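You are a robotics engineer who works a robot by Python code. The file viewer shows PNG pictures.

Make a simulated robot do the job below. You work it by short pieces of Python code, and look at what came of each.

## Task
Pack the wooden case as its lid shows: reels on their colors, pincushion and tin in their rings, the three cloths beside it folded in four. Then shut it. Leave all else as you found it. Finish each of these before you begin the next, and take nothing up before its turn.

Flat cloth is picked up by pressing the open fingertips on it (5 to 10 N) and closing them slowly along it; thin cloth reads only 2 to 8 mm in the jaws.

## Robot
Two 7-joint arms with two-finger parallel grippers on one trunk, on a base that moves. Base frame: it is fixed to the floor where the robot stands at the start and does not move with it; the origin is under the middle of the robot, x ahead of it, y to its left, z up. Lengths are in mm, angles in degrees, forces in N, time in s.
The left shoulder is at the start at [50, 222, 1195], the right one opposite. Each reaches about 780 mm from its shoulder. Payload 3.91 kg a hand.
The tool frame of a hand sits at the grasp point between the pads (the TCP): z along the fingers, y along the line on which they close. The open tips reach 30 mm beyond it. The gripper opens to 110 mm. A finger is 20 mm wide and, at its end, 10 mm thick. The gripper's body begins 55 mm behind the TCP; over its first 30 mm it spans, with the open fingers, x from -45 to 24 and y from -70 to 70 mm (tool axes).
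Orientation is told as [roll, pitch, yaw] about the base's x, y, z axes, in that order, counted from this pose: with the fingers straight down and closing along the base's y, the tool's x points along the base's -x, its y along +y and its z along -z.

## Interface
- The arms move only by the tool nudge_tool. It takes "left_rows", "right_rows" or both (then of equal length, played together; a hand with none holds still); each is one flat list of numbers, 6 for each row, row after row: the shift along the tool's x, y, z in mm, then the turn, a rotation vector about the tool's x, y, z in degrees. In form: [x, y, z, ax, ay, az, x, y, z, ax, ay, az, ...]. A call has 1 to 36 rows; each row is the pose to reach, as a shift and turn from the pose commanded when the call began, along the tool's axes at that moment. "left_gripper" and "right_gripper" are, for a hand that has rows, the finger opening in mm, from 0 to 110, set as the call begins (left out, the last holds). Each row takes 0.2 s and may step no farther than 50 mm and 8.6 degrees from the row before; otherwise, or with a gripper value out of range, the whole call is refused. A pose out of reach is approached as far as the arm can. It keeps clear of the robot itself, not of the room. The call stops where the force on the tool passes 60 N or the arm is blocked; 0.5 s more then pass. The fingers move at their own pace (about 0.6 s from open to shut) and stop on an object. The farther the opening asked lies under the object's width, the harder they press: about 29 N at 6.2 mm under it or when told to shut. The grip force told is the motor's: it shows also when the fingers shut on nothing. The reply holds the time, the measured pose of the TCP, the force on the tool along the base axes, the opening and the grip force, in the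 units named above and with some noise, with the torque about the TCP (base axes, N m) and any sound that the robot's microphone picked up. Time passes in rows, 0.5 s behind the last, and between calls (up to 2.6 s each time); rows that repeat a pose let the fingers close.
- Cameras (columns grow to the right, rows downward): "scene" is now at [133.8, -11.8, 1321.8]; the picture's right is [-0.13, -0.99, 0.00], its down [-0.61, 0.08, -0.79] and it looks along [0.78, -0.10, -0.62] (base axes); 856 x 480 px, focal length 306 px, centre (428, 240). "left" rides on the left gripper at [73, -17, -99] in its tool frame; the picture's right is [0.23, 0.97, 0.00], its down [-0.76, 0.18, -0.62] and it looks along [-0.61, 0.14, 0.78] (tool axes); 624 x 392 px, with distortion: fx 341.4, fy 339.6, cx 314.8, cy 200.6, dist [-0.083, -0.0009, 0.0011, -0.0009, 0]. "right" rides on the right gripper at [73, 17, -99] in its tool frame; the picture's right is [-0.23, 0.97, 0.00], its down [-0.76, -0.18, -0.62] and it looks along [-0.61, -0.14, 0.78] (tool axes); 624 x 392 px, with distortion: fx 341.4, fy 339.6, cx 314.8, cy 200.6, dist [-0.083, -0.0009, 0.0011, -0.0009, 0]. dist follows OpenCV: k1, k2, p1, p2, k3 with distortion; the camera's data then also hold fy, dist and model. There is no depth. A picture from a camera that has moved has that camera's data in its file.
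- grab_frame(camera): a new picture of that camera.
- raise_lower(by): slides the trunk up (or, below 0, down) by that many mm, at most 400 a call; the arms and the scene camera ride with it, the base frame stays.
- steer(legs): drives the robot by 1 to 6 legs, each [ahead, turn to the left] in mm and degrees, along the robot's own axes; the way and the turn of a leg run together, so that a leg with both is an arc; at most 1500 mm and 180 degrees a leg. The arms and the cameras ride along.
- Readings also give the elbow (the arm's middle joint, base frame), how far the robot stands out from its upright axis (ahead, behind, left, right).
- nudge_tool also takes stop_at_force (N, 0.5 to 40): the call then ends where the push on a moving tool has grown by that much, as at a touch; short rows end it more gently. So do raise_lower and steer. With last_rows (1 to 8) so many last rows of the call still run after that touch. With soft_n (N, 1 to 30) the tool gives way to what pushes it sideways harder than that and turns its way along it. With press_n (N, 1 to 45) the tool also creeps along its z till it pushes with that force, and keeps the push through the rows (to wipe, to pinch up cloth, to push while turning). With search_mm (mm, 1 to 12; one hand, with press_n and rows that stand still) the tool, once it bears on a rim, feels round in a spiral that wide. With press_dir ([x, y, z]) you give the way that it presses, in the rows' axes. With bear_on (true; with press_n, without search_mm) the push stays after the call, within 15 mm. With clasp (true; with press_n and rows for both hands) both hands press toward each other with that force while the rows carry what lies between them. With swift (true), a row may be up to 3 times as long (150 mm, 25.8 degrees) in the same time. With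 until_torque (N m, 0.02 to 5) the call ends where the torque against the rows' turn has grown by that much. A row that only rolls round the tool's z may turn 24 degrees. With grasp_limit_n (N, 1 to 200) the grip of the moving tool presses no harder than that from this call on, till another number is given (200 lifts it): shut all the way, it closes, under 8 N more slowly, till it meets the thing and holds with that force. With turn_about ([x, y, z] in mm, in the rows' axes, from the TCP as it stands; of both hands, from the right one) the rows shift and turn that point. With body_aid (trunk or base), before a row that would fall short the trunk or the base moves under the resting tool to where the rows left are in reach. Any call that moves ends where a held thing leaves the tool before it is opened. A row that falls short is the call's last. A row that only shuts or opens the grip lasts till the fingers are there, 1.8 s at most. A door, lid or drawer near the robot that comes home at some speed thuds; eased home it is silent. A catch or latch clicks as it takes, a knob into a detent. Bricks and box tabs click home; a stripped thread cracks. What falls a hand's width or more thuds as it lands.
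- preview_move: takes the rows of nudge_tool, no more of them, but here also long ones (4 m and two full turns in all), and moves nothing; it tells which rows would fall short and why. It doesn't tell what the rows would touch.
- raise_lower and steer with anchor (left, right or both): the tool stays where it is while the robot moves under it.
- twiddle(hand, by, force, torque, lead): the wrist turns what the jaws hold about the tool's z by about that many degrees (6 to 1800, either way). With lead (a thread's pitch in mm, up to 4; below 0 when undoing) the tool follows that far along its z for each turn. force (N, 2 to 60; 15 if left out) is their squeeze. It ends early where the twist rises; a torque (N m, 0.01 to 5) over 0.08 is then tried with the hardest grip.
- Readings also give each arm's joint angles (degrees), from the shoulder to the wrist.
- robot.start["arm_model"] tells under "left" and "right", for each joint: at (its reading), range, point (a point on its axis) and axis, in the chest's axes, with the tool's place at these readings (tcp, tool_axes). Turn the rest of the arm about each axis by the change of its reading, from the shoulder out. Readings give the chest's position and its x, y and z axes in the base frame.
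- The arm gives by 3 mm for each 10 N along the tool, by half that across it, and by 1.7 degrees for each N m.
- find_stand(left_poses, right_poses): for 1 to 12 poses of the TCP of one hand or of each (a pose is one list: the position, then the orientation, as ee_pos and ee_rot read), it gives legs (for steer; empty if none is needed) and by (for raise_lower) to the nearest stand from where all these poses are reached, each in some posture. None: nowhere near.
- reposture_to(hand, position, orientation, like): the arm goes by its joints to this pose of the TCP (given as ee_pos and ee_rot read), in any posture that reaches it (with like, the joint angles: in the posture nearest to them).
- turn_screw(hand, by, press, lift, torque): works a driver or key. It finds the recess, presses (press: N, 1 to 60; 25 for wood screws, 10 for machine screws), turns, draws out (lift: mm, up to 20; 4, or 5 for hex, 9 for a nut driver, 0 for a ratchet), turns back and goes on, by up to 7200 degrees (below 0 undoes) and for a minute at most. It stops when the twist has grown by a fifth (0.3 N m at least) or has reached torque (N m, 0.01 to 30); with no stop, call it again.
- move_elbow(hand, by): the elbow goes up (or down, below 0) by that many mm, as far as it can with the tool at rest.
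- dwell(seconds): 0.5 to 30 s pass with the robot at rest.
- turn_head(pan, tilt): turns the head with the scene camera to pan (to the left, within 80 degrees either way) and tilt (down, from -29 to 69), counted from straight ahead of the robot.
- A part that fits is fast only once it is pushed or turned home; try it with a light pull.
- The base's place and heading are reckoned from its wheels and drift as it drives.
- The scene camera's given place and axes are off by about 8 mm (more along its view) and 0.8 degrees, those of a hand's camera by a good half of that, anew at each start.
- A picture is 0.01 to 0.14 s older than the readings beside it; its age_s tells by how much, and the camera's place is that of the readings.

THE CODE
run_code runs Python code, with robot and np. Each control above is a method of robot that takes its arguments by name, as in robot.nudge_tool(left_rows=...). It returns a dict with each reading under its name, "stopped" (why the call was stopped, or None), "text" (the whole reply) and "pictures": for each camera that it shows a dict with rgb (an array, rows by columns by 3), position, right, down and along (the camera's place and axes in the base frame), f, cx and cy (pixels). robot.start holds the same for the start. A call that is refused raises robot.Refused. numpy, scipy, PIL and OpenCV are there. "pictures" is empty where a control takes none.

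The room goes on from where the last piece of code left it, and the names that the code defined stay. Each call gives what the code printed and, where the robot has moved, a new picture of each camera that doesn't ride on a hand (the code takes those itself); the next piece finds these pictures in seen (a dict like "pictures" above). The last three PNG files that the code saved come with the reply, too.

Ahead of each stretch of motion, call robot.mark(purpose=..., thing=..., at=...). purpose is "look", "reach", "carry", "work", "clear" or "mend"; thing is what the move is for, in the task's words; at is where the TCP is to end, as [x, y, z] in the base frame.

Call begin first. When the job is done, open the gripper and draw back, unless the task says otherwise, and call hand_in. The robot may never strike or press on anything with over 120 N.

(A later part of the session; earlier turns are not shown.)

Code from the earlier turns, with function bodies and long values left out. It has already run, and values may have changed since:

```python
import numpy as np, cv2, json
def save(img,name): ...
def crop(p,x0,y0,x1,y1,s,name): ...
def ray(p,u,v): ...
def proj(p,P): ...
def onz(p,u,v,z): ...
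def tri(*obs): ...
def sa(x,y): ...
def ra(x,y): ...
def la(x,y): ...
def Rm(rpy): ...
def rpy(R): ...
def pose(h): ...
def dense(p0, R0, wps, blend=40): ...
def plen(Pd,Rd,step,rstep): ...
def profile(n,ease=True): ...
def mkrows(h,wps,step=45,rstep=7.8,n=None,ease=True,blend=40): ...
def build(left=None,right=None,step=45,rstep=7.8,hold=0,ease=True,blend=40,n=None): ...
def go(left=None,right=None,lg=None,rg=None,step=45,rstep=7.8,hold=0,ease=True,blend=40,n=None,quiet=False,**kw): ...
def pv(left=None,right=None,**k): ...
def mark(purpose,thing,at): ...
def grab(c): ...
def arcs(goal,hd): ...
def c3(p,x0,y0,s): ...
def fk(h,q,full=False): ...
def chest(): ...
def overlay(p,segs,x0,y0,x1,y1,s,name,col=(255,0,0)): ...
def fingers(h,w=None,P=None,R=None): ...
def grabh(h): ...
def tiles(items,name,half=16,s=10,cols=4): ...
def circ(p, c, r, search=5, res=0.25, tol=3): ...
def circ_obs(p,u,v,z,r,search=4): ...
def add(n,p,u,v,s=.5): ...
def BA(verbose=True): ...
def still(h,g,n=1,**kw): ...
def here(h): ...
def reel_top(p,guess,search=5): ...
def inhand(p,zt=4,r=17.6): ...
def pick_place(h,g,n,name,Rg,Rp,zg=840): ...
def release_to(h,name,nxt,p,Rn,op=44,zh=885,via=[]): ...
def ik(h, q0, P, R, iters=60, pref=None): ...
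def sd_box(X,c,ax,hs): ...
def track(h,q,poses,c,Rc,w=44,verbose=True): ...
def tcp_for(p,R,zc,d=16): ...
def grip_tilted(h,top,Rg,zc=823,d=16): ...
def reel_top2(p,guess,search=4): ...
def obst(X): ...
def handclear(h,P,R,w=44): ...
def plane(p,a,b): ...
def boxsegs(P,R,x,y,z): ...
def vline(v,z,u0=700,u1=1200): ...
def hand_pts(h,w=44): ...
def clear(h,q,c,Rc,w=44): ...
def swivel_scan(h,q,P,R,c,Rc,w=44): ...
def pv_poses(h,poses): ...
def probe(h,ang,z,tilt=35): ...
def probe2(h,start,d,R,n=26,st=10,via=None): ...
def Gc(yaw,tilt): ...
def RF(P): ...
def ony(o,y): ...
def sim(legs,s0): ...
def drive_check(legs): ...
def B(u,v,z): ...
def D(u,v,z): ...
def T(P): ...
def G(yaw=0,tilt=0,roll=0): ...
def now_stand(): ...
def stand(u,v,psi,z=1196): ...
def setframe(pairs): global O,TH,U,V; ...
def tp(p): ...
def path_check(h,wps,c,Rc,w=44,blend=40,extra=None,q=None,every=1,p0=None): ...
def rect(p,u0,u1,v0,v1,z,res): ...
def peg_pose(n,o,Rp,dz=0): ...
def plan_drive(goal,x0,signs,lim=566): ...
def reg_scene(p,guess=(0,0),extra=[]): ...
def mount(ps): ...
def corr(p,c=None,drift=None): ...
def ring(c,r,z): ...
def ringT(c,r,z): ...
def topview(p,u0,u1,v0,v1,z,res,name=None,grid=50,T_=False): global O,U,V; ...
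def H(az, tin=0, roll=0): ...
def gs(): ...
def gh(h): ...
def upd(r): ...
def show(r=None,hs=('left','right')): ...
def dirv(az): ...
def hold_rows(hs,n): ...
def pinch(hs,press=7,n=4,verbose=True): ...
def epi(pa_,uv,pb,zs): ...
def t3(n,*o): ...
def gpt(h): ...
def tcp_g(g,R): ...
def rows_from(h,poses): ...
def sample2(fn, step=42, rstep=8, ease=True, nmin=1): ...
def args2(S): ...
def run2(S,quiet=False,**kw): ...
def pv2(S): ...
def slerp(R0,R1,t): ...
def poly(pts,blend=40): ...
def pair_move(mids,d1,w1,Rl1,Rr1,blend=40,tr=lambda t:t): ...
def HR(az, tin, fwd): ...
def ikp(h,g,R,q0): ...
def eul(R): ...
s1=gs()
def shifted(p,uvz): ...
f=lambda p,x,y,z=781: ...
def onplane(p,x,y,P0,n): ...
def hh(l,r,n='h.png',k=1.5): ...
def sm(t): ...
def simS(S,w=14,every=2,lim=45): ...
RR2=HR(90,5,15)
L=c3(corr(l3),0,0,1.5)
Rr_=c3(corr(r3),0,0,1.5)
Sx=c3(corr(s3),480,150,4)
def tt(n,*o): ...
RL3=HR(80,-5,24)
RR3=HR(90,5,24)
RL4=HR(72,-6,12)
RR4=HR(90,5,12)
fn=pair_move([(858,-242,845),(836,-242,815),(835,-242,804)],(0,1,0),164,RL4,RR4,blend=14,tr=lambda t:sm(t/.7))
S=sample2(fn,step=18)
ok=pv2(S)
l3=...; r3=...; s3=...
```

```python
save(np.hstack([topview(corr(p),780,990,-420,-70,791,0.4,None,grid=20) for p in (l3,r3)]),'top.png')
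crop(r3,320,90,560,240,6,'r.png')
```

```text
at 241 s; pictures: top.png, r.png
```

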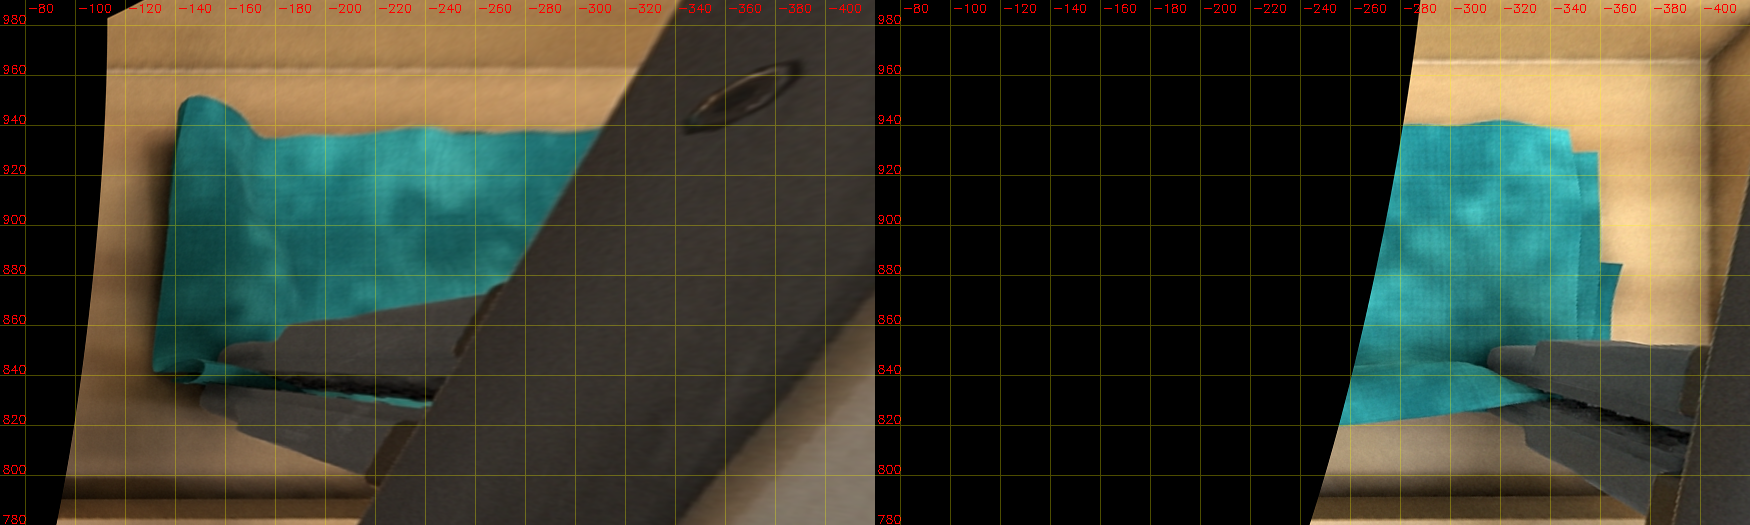

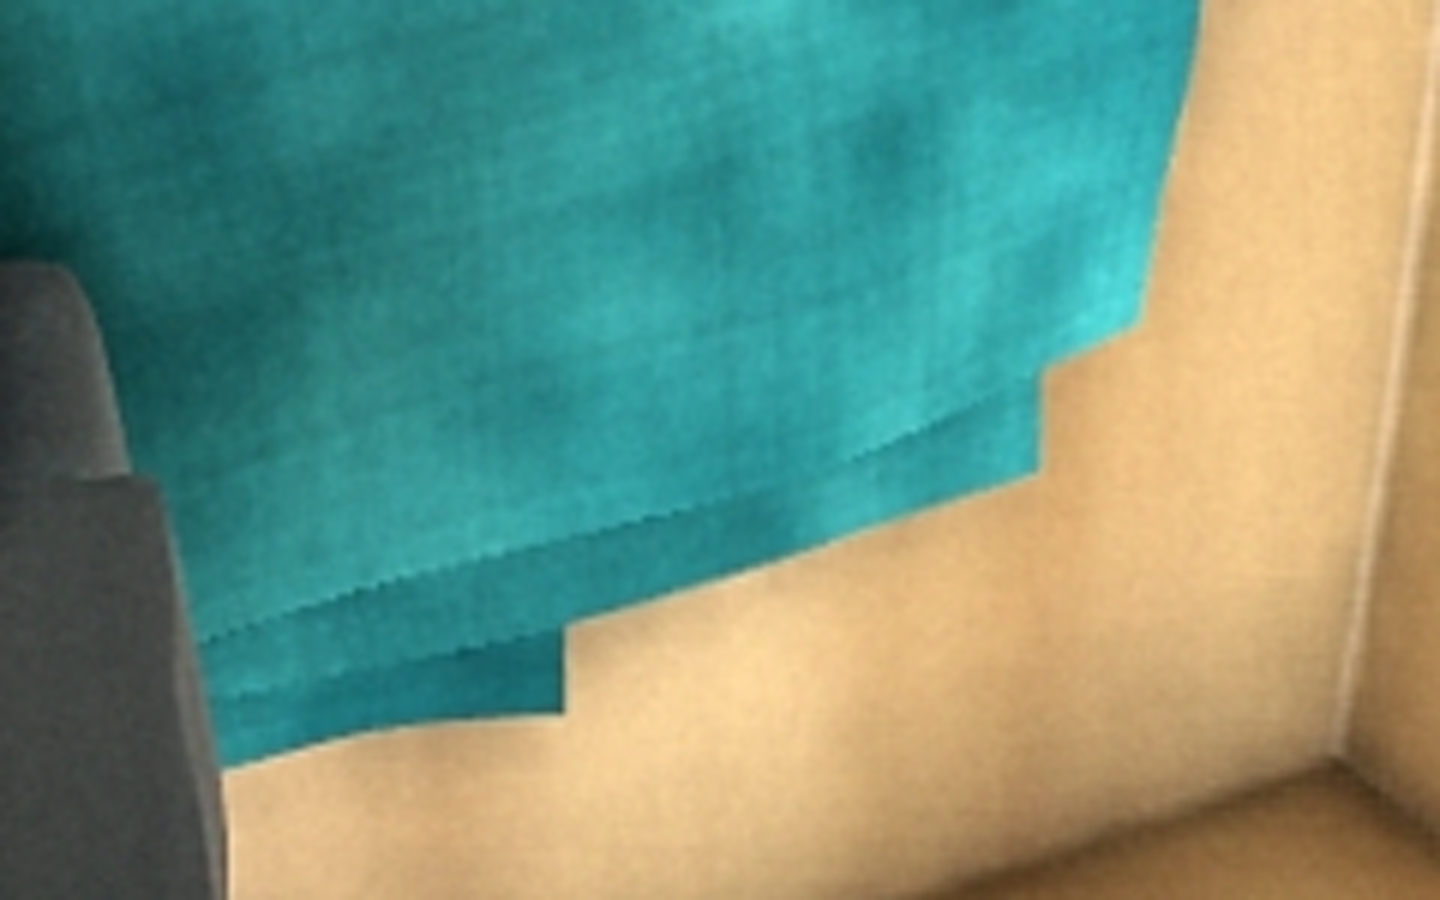

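```python
def posed(p,uvz,R):
    q=dict(p); q['tcp']=(B(*uvz),R); return corr(q)
lp=posed(l3,(885.4,-157.7,896.2),RL3); rp=posed(r3,(884.8,-325.1,896.3),RR3); Sx=c3(corr(s3),480,150,4)
L=c3(lp,0,0,1.5); Rr_=c3(rp,0,0,1.5)
tt('front belly left',L(375,82),Sx(343,495)); tt('back tip left',L(532,48),Sx(332,388))
print('back half right corner',T(onz(*Rr_(545,217),789)).round(),'belly',[T(onz(*Rr_(x,y),800)).round() for x,y in((305,2),(365,175),(395,270))])
print('scene belly',[T(onz(*Sx(x,y),797)).round() for x,y in((345,495),(550,550),(740,595),(820,618))])
rp=posed(r3,(925.2,-324.5,966.8),RR2); Rr_=c3(rp,0,0,1.5)
print('hanging, front half lower edge',[T(onz(*Rr_(x,y),832)).round() for x,y in((343,20),(345,130),(410,225))])
print('scene',[T(onz(*Sx(x,y),833)).round() for x,y in((378,402),(600,448),(750,478),(870,480),(930,465))])
print('now, front bulge',[T(onz(*Sx(x,y),790)).round() for x,y in((840,745),(800,733),(700,700),(520,657))])
```

```text
front belly left [ 889.5 -142.3  799.9] [0.1, 0.1]
back tip left [ 949.8 -134.1  804.3] [0.5, 0.5]
back half right corner [ 961. -368.  789.] belly [array([ 884., -254.,  800.]), array([ 884., -317.,  800.]), array([ 882., -360.,  800.])]
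scene belly [array([ 892., -144.,  797.]), array([ 887., -239.,  797.]), array([ 886., -323.,  797.]), array([ 883., -356.,  797.])]
hanging, front half lower edge [array([ 920., -263.,  832.]), array([ 906., -305.,  832.]), array([ 920., -358.,  832.])]
scene [array([ 924., -146.,  833.]), array([ 925., -247.,  833.]), array([ 926., -312.,  833.]), array([ 940., -366.,  833.]), array([ 956., -395.,  833.])]
now, front bulge [array([ 825., -358.,  790.]), array([ 826., -342.,  790.]), array([ 830., -301.,  790.]), array([ 830., -225.,  790.])]
at 241 s; pictures: none, as the robot has not moved
```

```python
RL3=HR(74,-8,22); RR3=HR(90,5,22)
fn=pair_move([(860,-242,865),(925,-242,945),(975,-242,948)],(0,1,0),164,RL3,RR3,blend=40,tr=lambda t:sm((t-.15)/.7))
S=sample2(fn,step=28); ok=pv2(S); simS(S,every=2)
if ok:
    mark('mend','teal cloth',S['left'][-1][0]); r=run2(S)
    l3=gh('left'); r3=gh('right'); s3=gs()
    hh(l3,r3); crop(s3,520,130,800,380,4,'s.png')
```

```text
9 rows: every row is in reach
left 0 [837, -159, 838] [71, -12, -106, 60, -111, 65, 160] 0.0 {'case': (-13, 170)}
left 2 [860, -159, 888] [77, -10, -103, 63, -109, 68, 158] 0.0 {'case': (36, 218)}
left 4 [893, -158, 932] [82, -9, -101, 64, -110, 69, 158] 0.0 {}
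left 6 [935, -157, 964] [85, -10, -99, 57, -108, 68, 152] 0.0 {'lid': (32, 119)}
left 8 [968, -157, 967] [84, -13, -97, 44, -106, 67, 142] 0.0 {'lid': (0, 87)}
right 0 [838, -324, 839] [64, 59, -92, 94, -108, 54, -58] 0.0 {'case': (-12, 169)}
right 2 [861, -325, 888] [70, 59, -90, 94, -105, 59, -60] 0.0 {'case': (36, 218)}
right 4 [893, -325, 932] [73, 58, -88, 94, -105, 60, -60] 0.0 {}
right 6 [935, -326, 964] [77, 54, -86, 87, -103, 61, -64] 0.0 {'lid': (36, 130)}
right 8 [968, -326, 966] [78, 48, -85, 77, -101, 62, -68] 0.0 {'lid': (4, 98)}
left uvz [ 968.9 -157.5  966.2] F [ 0.3  0.9 -1.8] w 4.2 g 13.3 elb [ 768.  117. 1183.] q [84, -13, -96, 44, -106, 67, 142]
right uvz [ 967.4 -327.3  964.3] F [0.7 0.8 0.5] w 3.2 g 13.4 elb [ 623. -430. 1170.] q [76, 47, -83, 76, -102, 63, -69]
t 243.1 chest z 1217.6
at 243 s; pictures: scene, h.png, s.png
```

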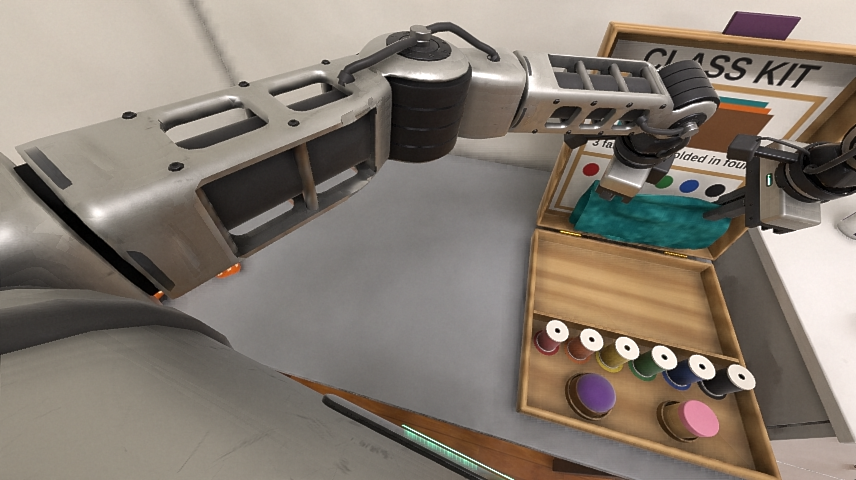

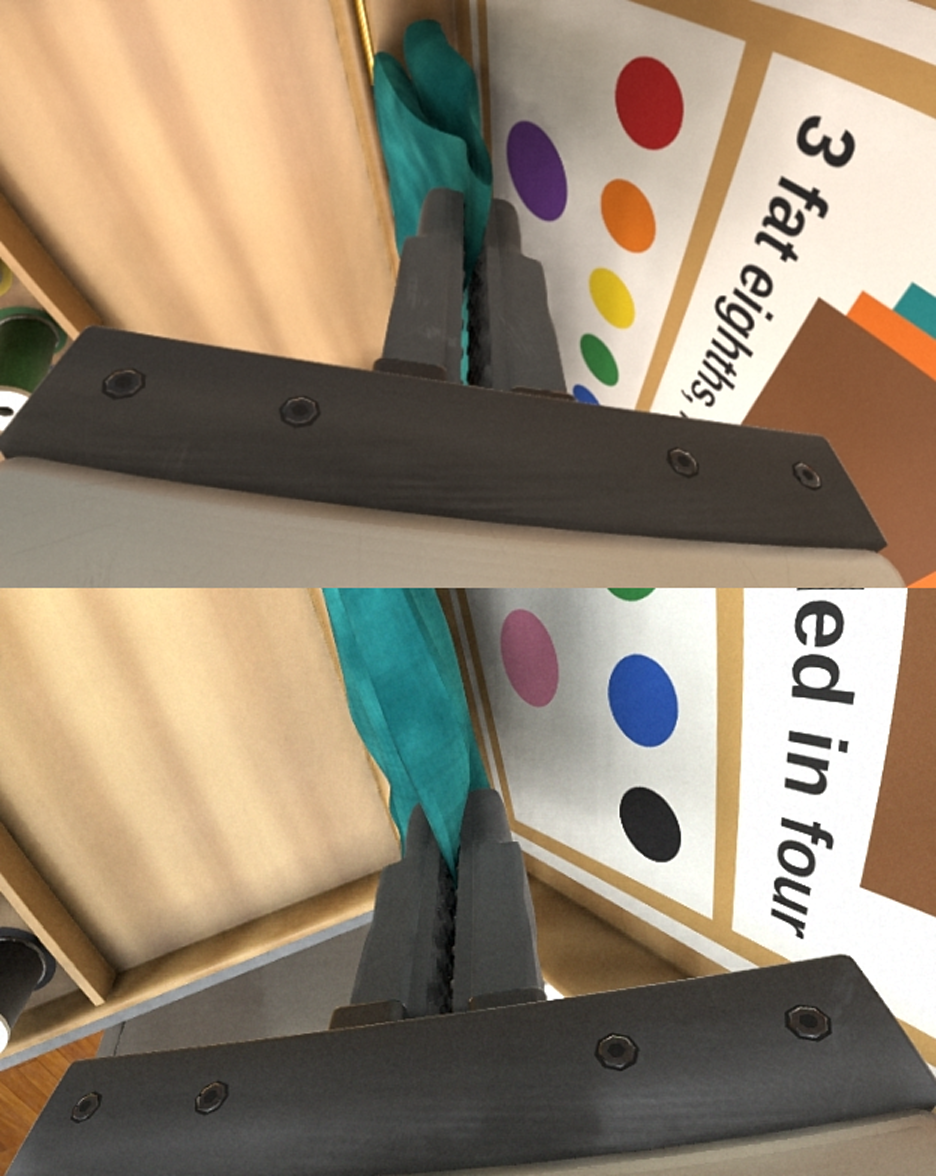

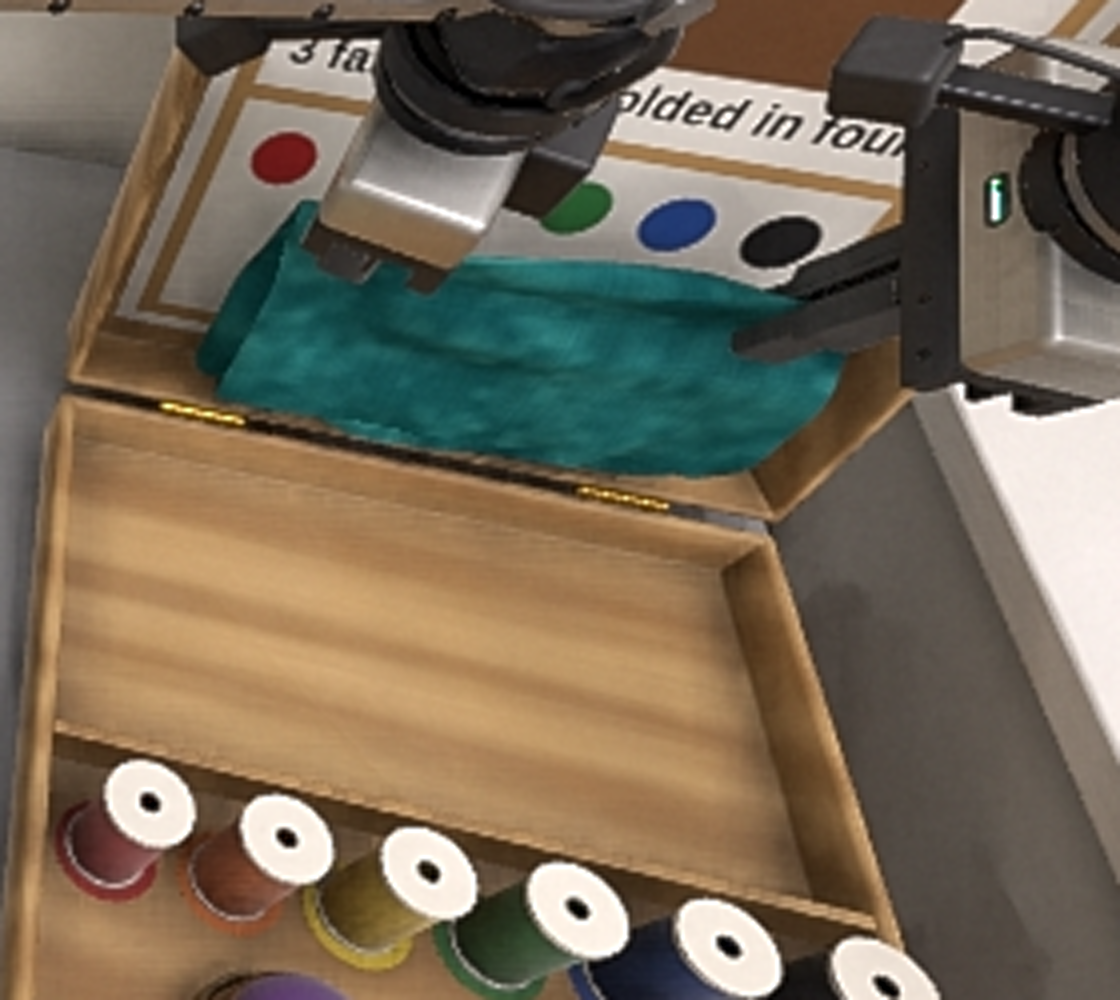

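```python
fn=pair_move([(974,-242,927),(960,-242,903),(922,-242,870),(878,-242,832),(846,-242,810),(833,-242,805)],(0,1,0),164,RL4,RR4,blend=14,tr=lambda t:sm((t-.4)/.5))
S=sample2(fn,step=17); ok=pv2(S)
if ok:
    mark('carry','teal cloth',S['left'][-1][0]); r=run2(S)
    l3=gh('left'); r3=gh('right'); s3=gs()
    hh(l3,r3); crop(s3,480,150,760,400,4,'s.png')
    save(np.hstack([topview(corr(p),780,990,-420,-70,791,0.4,None,grid=20) for p in (l3,r3)]),'top.png')
```

```text
14 rows: every row is in reach
left uvz [ 829.9 -157.3  824.5] F [ 1.5 -0.6 -0.5] w 4.5 g 14.2 elb [ 753.  130. 1109.] q [69, -11, -105, 61, -114, 64, 160]
right uvz [ 829.8 -325.8  826. ] F [2.8 0.8 2.1] w 4.2 g 16.4 elb [ 557. -461. 1136.] q [62, 59, -92, 94, -110, 52, -58]
t 247.2 chest z 1217.0
at 247 s; pictures: scene, h.png, s.png, top.png
```

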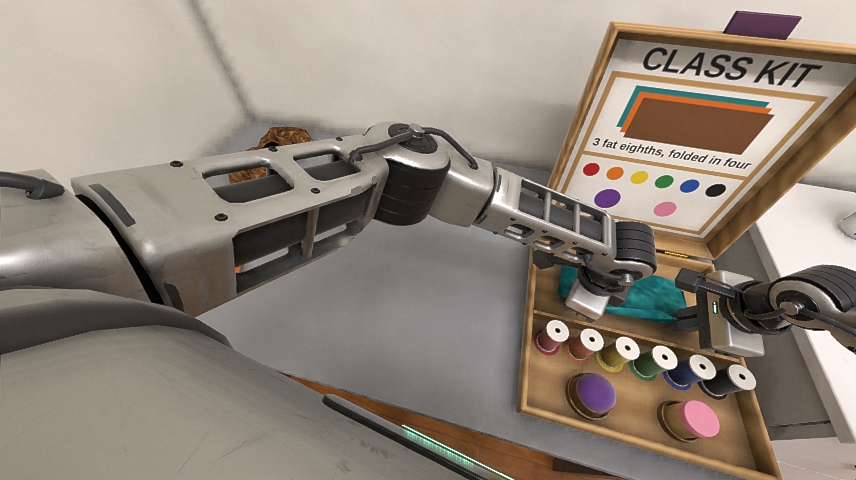

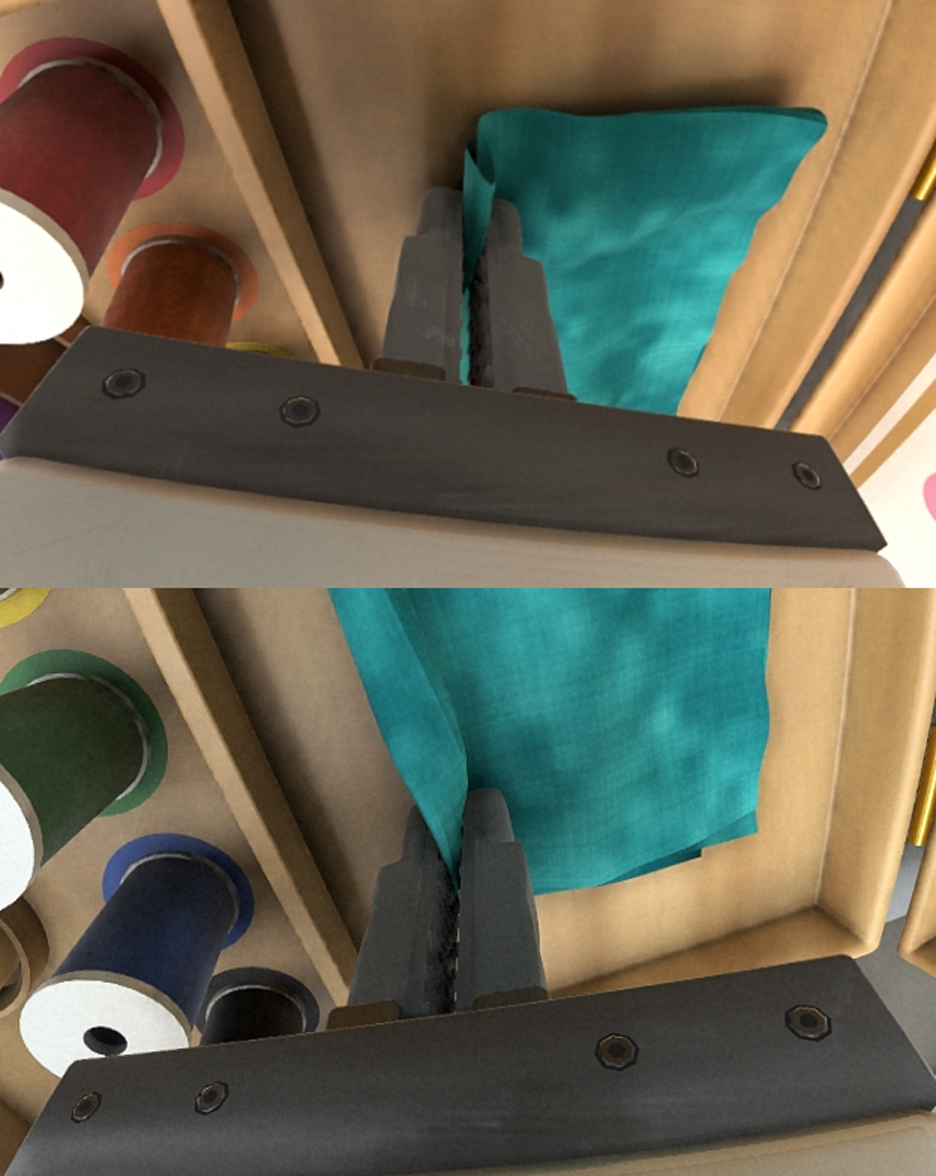

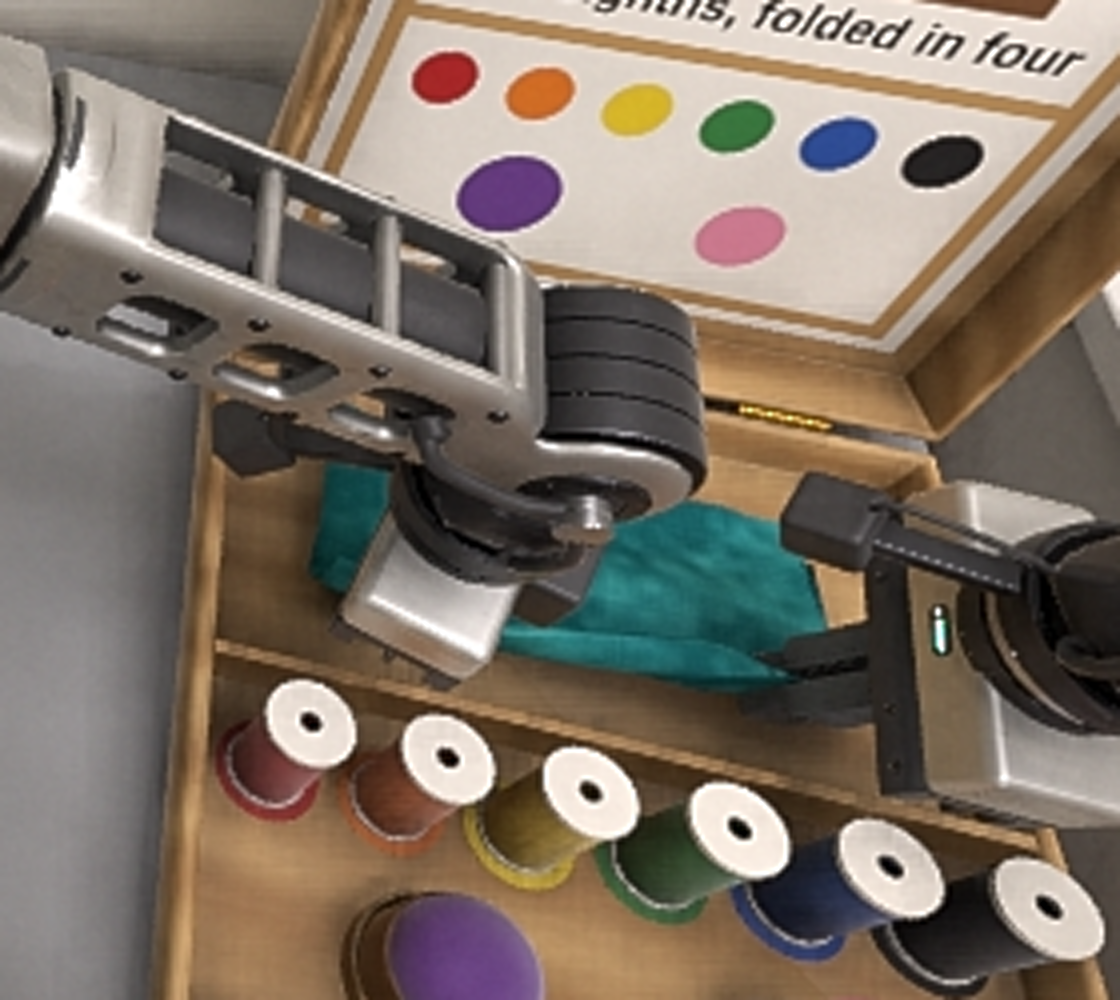

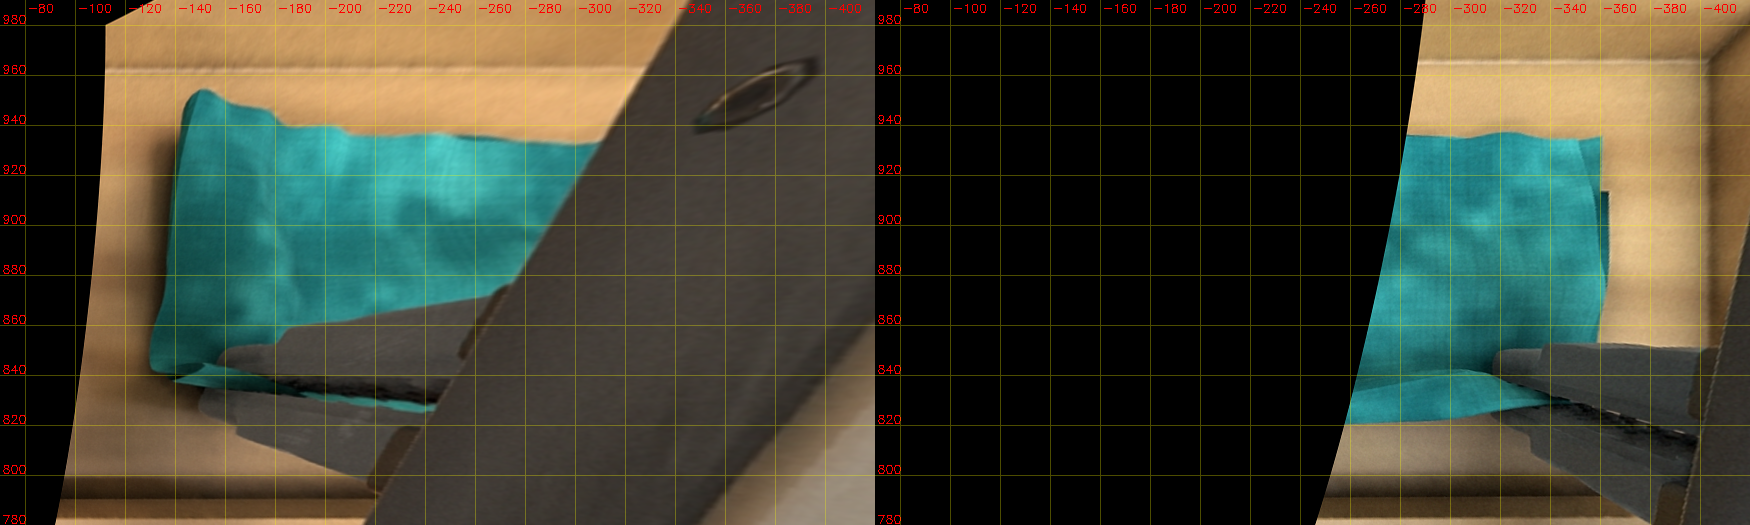

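```python
mark('clear','teal cloth',tcp_g([815,-160,900],RL4))
r=upd(robot.nudge_tool(**hold_rows(['left','right'],1),left_gripper=18.,right_gripper=18.))
fn=pair_move([(822,-242,811),(813,-242,826),(815,-242,870),(825,-242,915)],(0,1,0),168,RL4,RR4,blend=10)
S=sample2(fn,step=16); r=run2(S)
l3=gh('left'); r3=gh('right'); s3=gs()
hh(l3,r3); crop(s3,480,150,760,400,4,'s.png')
save(np.hstack([topview(corr(p),780,990,-420,-70,795,0.4,None,grid=20) for p in (l3,r3)]),'top.png')
```

```text
left uvz [ 821.1 -156.7  934.5] F [-1.7  1.4 -1.7] w 18.6 g 0.0 elb [ 777.  147. 1169.] q [81, -8, -98, 76, -107, 76, 165]
right uvz [ 820.5 -327.1  934.7] F [-0.2 -1.1  1.1] w 18.2 g 0.1 elb [ 534. -480. 1179.] q [73, 67, -88, 107, -103, 66, -57]
t 254.6 chest z 1216.4
at 255 s; pictures: scene, h.png, s.png, top.png
```

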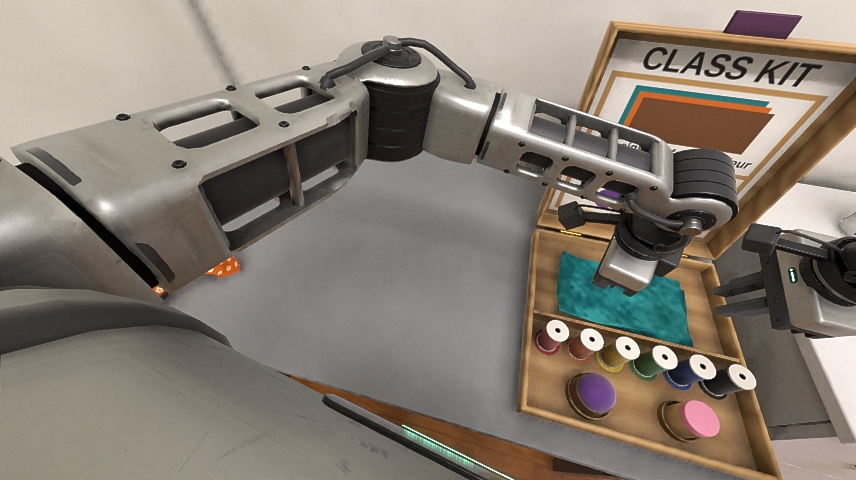

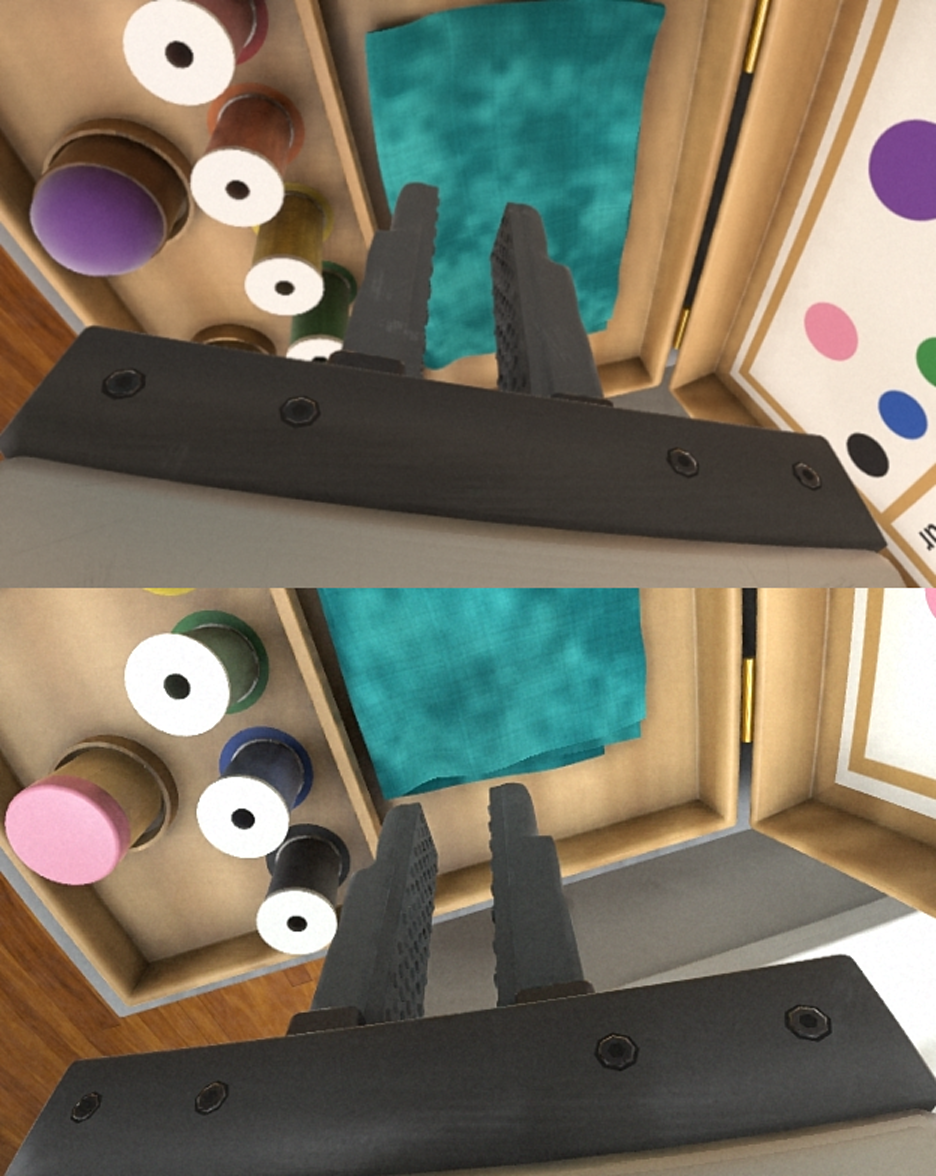

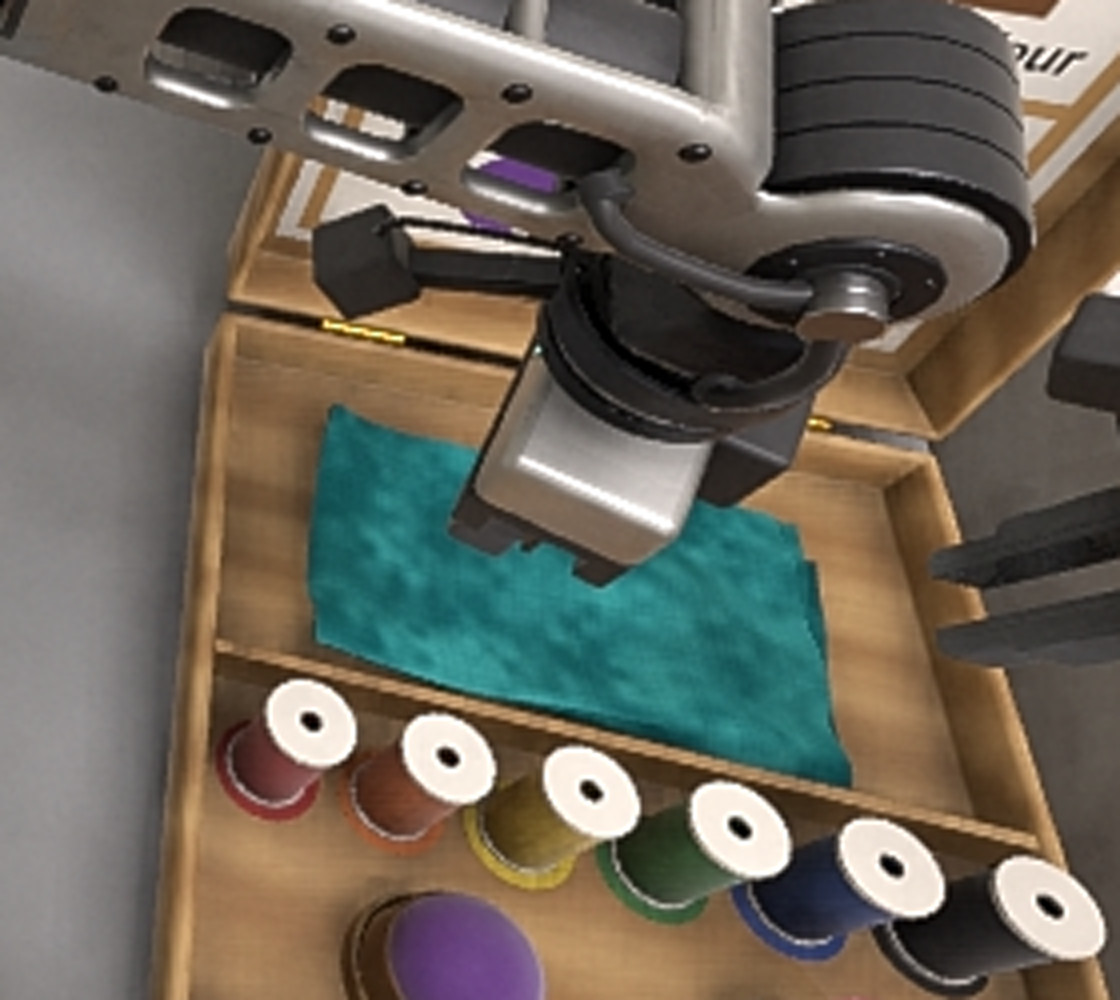

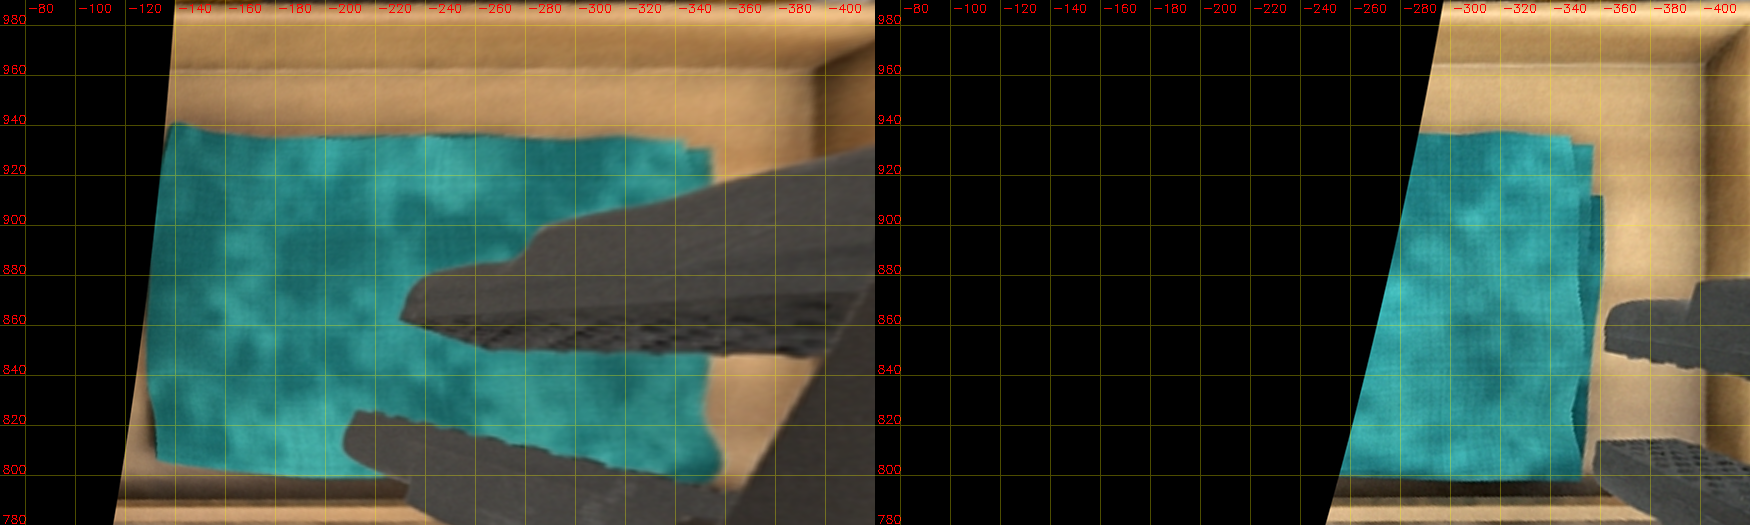

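```python
crop(s1,85,225,255,320,9,'o.png'); crop(s1,215,115,330,205,10,'b.png')
pics={k:v for k,v in globals().items() if isinstance(v,dict) and 'rgb' in v}
for k,v in pics.items():
    try: print(k,v.get('cam'),v.get('stand'),np.round(v['position']),np.round(v['along'],2))
    except Exception as e: print(k,e)
```

```text
S0 scene 0 [ 134.  -12. 1322.] [ 0.8 -0.1 -0.6]
L0 left 0 [ 331.  -27. 1255.] [ 0.6  0.1 -0.8]
R0 right 0 [ 213. -351. 1228.] [ 0.6 -0.1 -0.8]
S1 scene 0 [  99.   -7. 1279.] [ 0.4 -0.  -0.9]
S2 scene 0 [ 131.  -11. 1315.] [ 0.7 -0.1 -0.7]
L1 left 0 [ 297.  314. 1249.] [ 0.6  0.1 -0.8]
S3 scene 0 [  96.  -81. 1332.] [ 0.5 -0.7 -0.5]
S4 scene 1 [ 561.  -21. 1300.] [ 0.5 -0.3 -0.8]
R1 right 1 [ 570. -364. 1228.] [ 0.6 -0.3 -0.8]
L2 left 1 [ 817.  259. 1249.] [ 0.6 -0.  -0.8]
s2 scene 4 [ 540.  -98. 1319.] [ 0.6  0.  -0.8]
l2 left 4 [ 991. -111.  971.] [-0.7  0.  -0.7]
R2 right 1 [ 669. -126. 1025.] [ 0.6 -0.3 -0.8]
R3 right 1 [ 666. -128.  940.] [ 0.6 -0.3 -0.8]
R4 right 1 [ 573. -471. 1036.] [ 0.6 -0.3 -0.8]
r3 right 4 [ 738. -462. 1042.] [-0.1 -0.5 -0.8]
R5 right 1 [ 575. -471.  948.] [ 0.6 -0.3 -0.8]
R6 right 1 [ 799. -124.  987.] [ 0.4 -0.5 -0.8]
R7 right 1 [ 620. -390.  948.] [ 0.3 -0.6 -0.8]
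R8 right 1 [ 895. -139.  985.] [ 0.2 -0.6 -0.8]
R9 right 1 [ 690. -230.  949.] [ 0.  -0.6 -0.8]
R10 right 1 [ 992. -144.  950.] [-0.1 -0.9 -0.5]
p_ right 1 [ 620. -390.  948.] [ 0.3 -0.6 -0.8]
R11 right None [ 994. -168.  898.] [-0.1 -0.9 -0.5]
R12 right None [ 663. -291.  955.] [ 0.  -0.9 -0.5]
R13 right None [ 664. -291.  906.] [ 0.  -0.9 -0.5]
cS4 scene 1 [ 557.  -21. 1303.] [ 0.5 -0.3 -0.8]
cR1 right 1 [ 571. -360. 1223.] [ 0.6 -0.3 -0.8]
cS2 scene 0 [ 117.  -16. 1318.] [ 0.7 -0.1 -0.7]
cS0 scene 0 [ 120.  -16. 1324.] [ 0.8 -0.1 -0.6]
cR0 right 0 [ 206. -349. 1223.] [ 0.6 -0.1 -0.8]
cS3 scene 0 [  84.  -81. 1333.] [ 0.5 -0.7 -0.5]
cS1 scene 0 [  87.  -12. 1284.] [ 0.4 -0.  -0.9]
cS3n scene 0 [  92.  -77. 1333.] [ 0.5 -0.7 -0.5]
R14 right 1 [ 690. -362. 1145.] [-0.4 -0.1 -0.9]
S5 scene 2 [ 471. -339. 1313.] [ 0.5 -0.5 -0.7]
R15 right 2 [ 616. -652. 1145.] [-0.4 -0.1 -0.9]
pp right None [ 664. -291.  906.] [ 0.  -0.9 -0.5]
S6 scene 2 [ 503. -273. 1313.] [ 0.7 -0.2 -0.7]
R16 right 2 [ 771. -490. 1145.] [-0.3 -0.2 -0.9]
cS5 scene None [ 467. -337. 1315.] [ 0.5 -0.5 -0.7]
R17 right 2 [1014. -716. 1088.] [-0.2  0.  -1. ]
R18 right 2 [1036. -678.  967.] [-0.2  0.  -1. ]
R19 right 2 [ 657. -550. 1021.] [-0.1 -0.1 -1. ]
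S7 scene 3 [ 508. -146. 1216.] [ 0.6 -0.3 -0.7]
L3 left 3 [ 838.  -67. 1159.] [ 0.5 -0.3 -0.8]
R20 right 3 [ 450. -486. 1085.] [-0.5 -0.3 -0.8]
L4 left 3 [1087. -255. 1018.] [-0.2  0.1 -1. ]
L5 left 3 [1101. -278.  965.] [-0.2  0.1 -1. ]
L6 left 3 [1101. -278.  965.] [-0.2  0.1 -1. ]
L7 left 3 [ 713. -360. 1021.] [-0.1  0.2 -1. ]
R21 right 3 [ 728. -124.  989.] [-0.6  0.1 -0.8]
L8 left 3 [1098. -252. 1006.] [-0.1 -0.2 -1. ]
R22 right 3 [ 726. -122.  926.] [-0.6  0.1 -0.8]
R23 right 3 [ 695. -372.  962.] [-0.6  0.2 -0.8]
R24 right None [ 694. -371.  934.] [-0.6  0.2 -0.8]
L9 left 3 [1088. -340.  946.] [-0.1 -0.2 -1. ]
L10 left 3 [ 581. -432.  982.] [ 0.  -0.2 -1. ]
L11 left None [ 578. -431.  954.] [ 0.  -0.2 -1. ]
S8 scene 4 [ 540.  -98. 1319.] [ 0.6  0.  -0.8]
L12 left 4 [ 924.   28. 1212.] [-0.2  0.2 -0.9]
R25 right 4 [ 828. -113.  950.] [-0.5  0.3 -0.8]
R26 right 4 [ 832. -114.  911.] [-0.5  0.3 -0.8]
S9 scene 4 [ 540.  -98. 1317.] [ 0.6  0.  -0.8]
R27 right 4 [ 788. -175. 1227.] [-0.3 -0.1 -0.9]
L13 left 4 [ 924.   28. 1212.] [-0.2  0.2 -0.9]
cS scene 4 [ 536. -100. 1324.] [ 0.6  0.  -0.8]
cR right 4 [ 760. -153. 1347.] [ 0.  -0.3 -1. ]
S10 scene 4 [ 540.  -98. 1320.] [ 0.6  0.  -0.8]
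R28 right 4 [ 723. -100. 1026.] [-0.3  0.1 -1. ]
L14 left 4 [ 924.   28. 1212.] [-0.2  0.2 -0.9]
L15 left 4 [ 945. -163.  979.] [-0.6  0.  -0.8]
R29 right 4 [ 723. -100. 1027.] [-0.3  0.1 -1. ]
S11 scene 4 [ 540.  -98. 1320.] [ 0.6  0.  -0.8]
S12 scene 4 [ 540.  -98. 1319.] [ 0.6  0.  -0.8]
R30 right 4 [ 757. -157. 1352.] [ 0.  -0.3 -1. ]
L16 left 4 [ 889.  212. 1180.] [-0.2 -0.6 -0.7]
cL left 4 [ 888.  213. 1180.] [-0.2 -0.6 -0.7]
S13 scene 4 [ 540.  -98. 1318.] [ 0.6  0.  -0.8]
R31 right 4 [ 757. -156. 1352.] [ 0.  -0.3 -1. ]
L17 left 4 [ 951.  -50. 1111.] [-0.7 -0.3 -0.7]
L18 left 4 [ 910.  -88. 1108.] [-0.7 -0.3 -0.7]
L19 left 4 [ 910.  -88. 1109.] [-0.7 -0.3 -0.7]
R32 right 4 [ 757. -157. 1352.] [ 0.  -0.3 -1. ]
S14 scene 4 [ 540.  -98. 1320.] [ 0.6  0.  -0.8]
R33 right 4 [ 769. -216. 1389.] [-0.1  0.1 -1. ]
L20 left 4 [ 825.   12. 1388.] [-0.1 -0.  -1. ]
S15 scene 4 [ 539.  -98. 1319.] [ 0.6  0.  -0.8]
R34 right 4 [ 907. -180. 1151.] [ 0.2 -0.4 -0.9]
L21 left 4 [ 944.  -37. 1150.] [ 0.3  0.3 -0.9]
S16 scene 4 [ 540.  -98. 1319.] [ 0.6  0.  -0.8]
R35 right 4 [ 695. -134.  956.] [ 0.3 -0.5 -0.8]
L22 left 4 [719.   2. 954.] [ 0.5  0.3 -0.8]
R36 right 4 [ 685. -140.  933.] [ 0.2 -0.5 -0.9]
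L23 left 4 [710.  11. 929.] [ 0.4  0.3 -0.9]
S17 scene 4 [ 540.  -98. 1320.] [ 0.6  0.  -0.8]
R37 right 4 [ 708. -198. 1085.] [-0.4 -0.2 -0.9]
L24 left 4 [ 801.   73. 1084.] [-0.2  0.4 -0.9]
s0 scene 4 [ 540.  -98. 1320.] [ 0.6  0.  -0.8]
l0 left 4 [ 801.   73. 1084.] [-0.2  0.4 -0.9]
r0 right 4 [ 708. -198. 1085.] [-0.4 -0.2 -0.9]
l1 left 4 [ 994. -105.  992.] [-0.7  0.  -0.7]
s1 scene 4 [ 540.  -98. 1320.] [ 0.6  0.  -0.8]
r2 right 4 [ 802. -102.  984.] [-0.5  0.3 -0.8]
lp left 4 [ 812. -286.  982.] [ 0.1 -0.7 -0.7]
rp right 4 [ 839. -484. 1070.] [-0.1 -0.5 -0.8]
lq left 4 [ 991. -114.  973.] [-0.7  0.  -0.7]
rq right 4 [ 801. -105.  979.] [-0.5  0.3 -0.8]
sp scene 4 [ 536. -100. 1323.] [ 0.6  0.  -0.8]
l3 left 4 [ 780. -275. 1025.] [-0.1 -0.7 -0.7]
s3 scene 4 [ 540.  -98. 1318.] [ 0.6  0.  -0.8]
at 255 s; pictures: o.png, b.png
```

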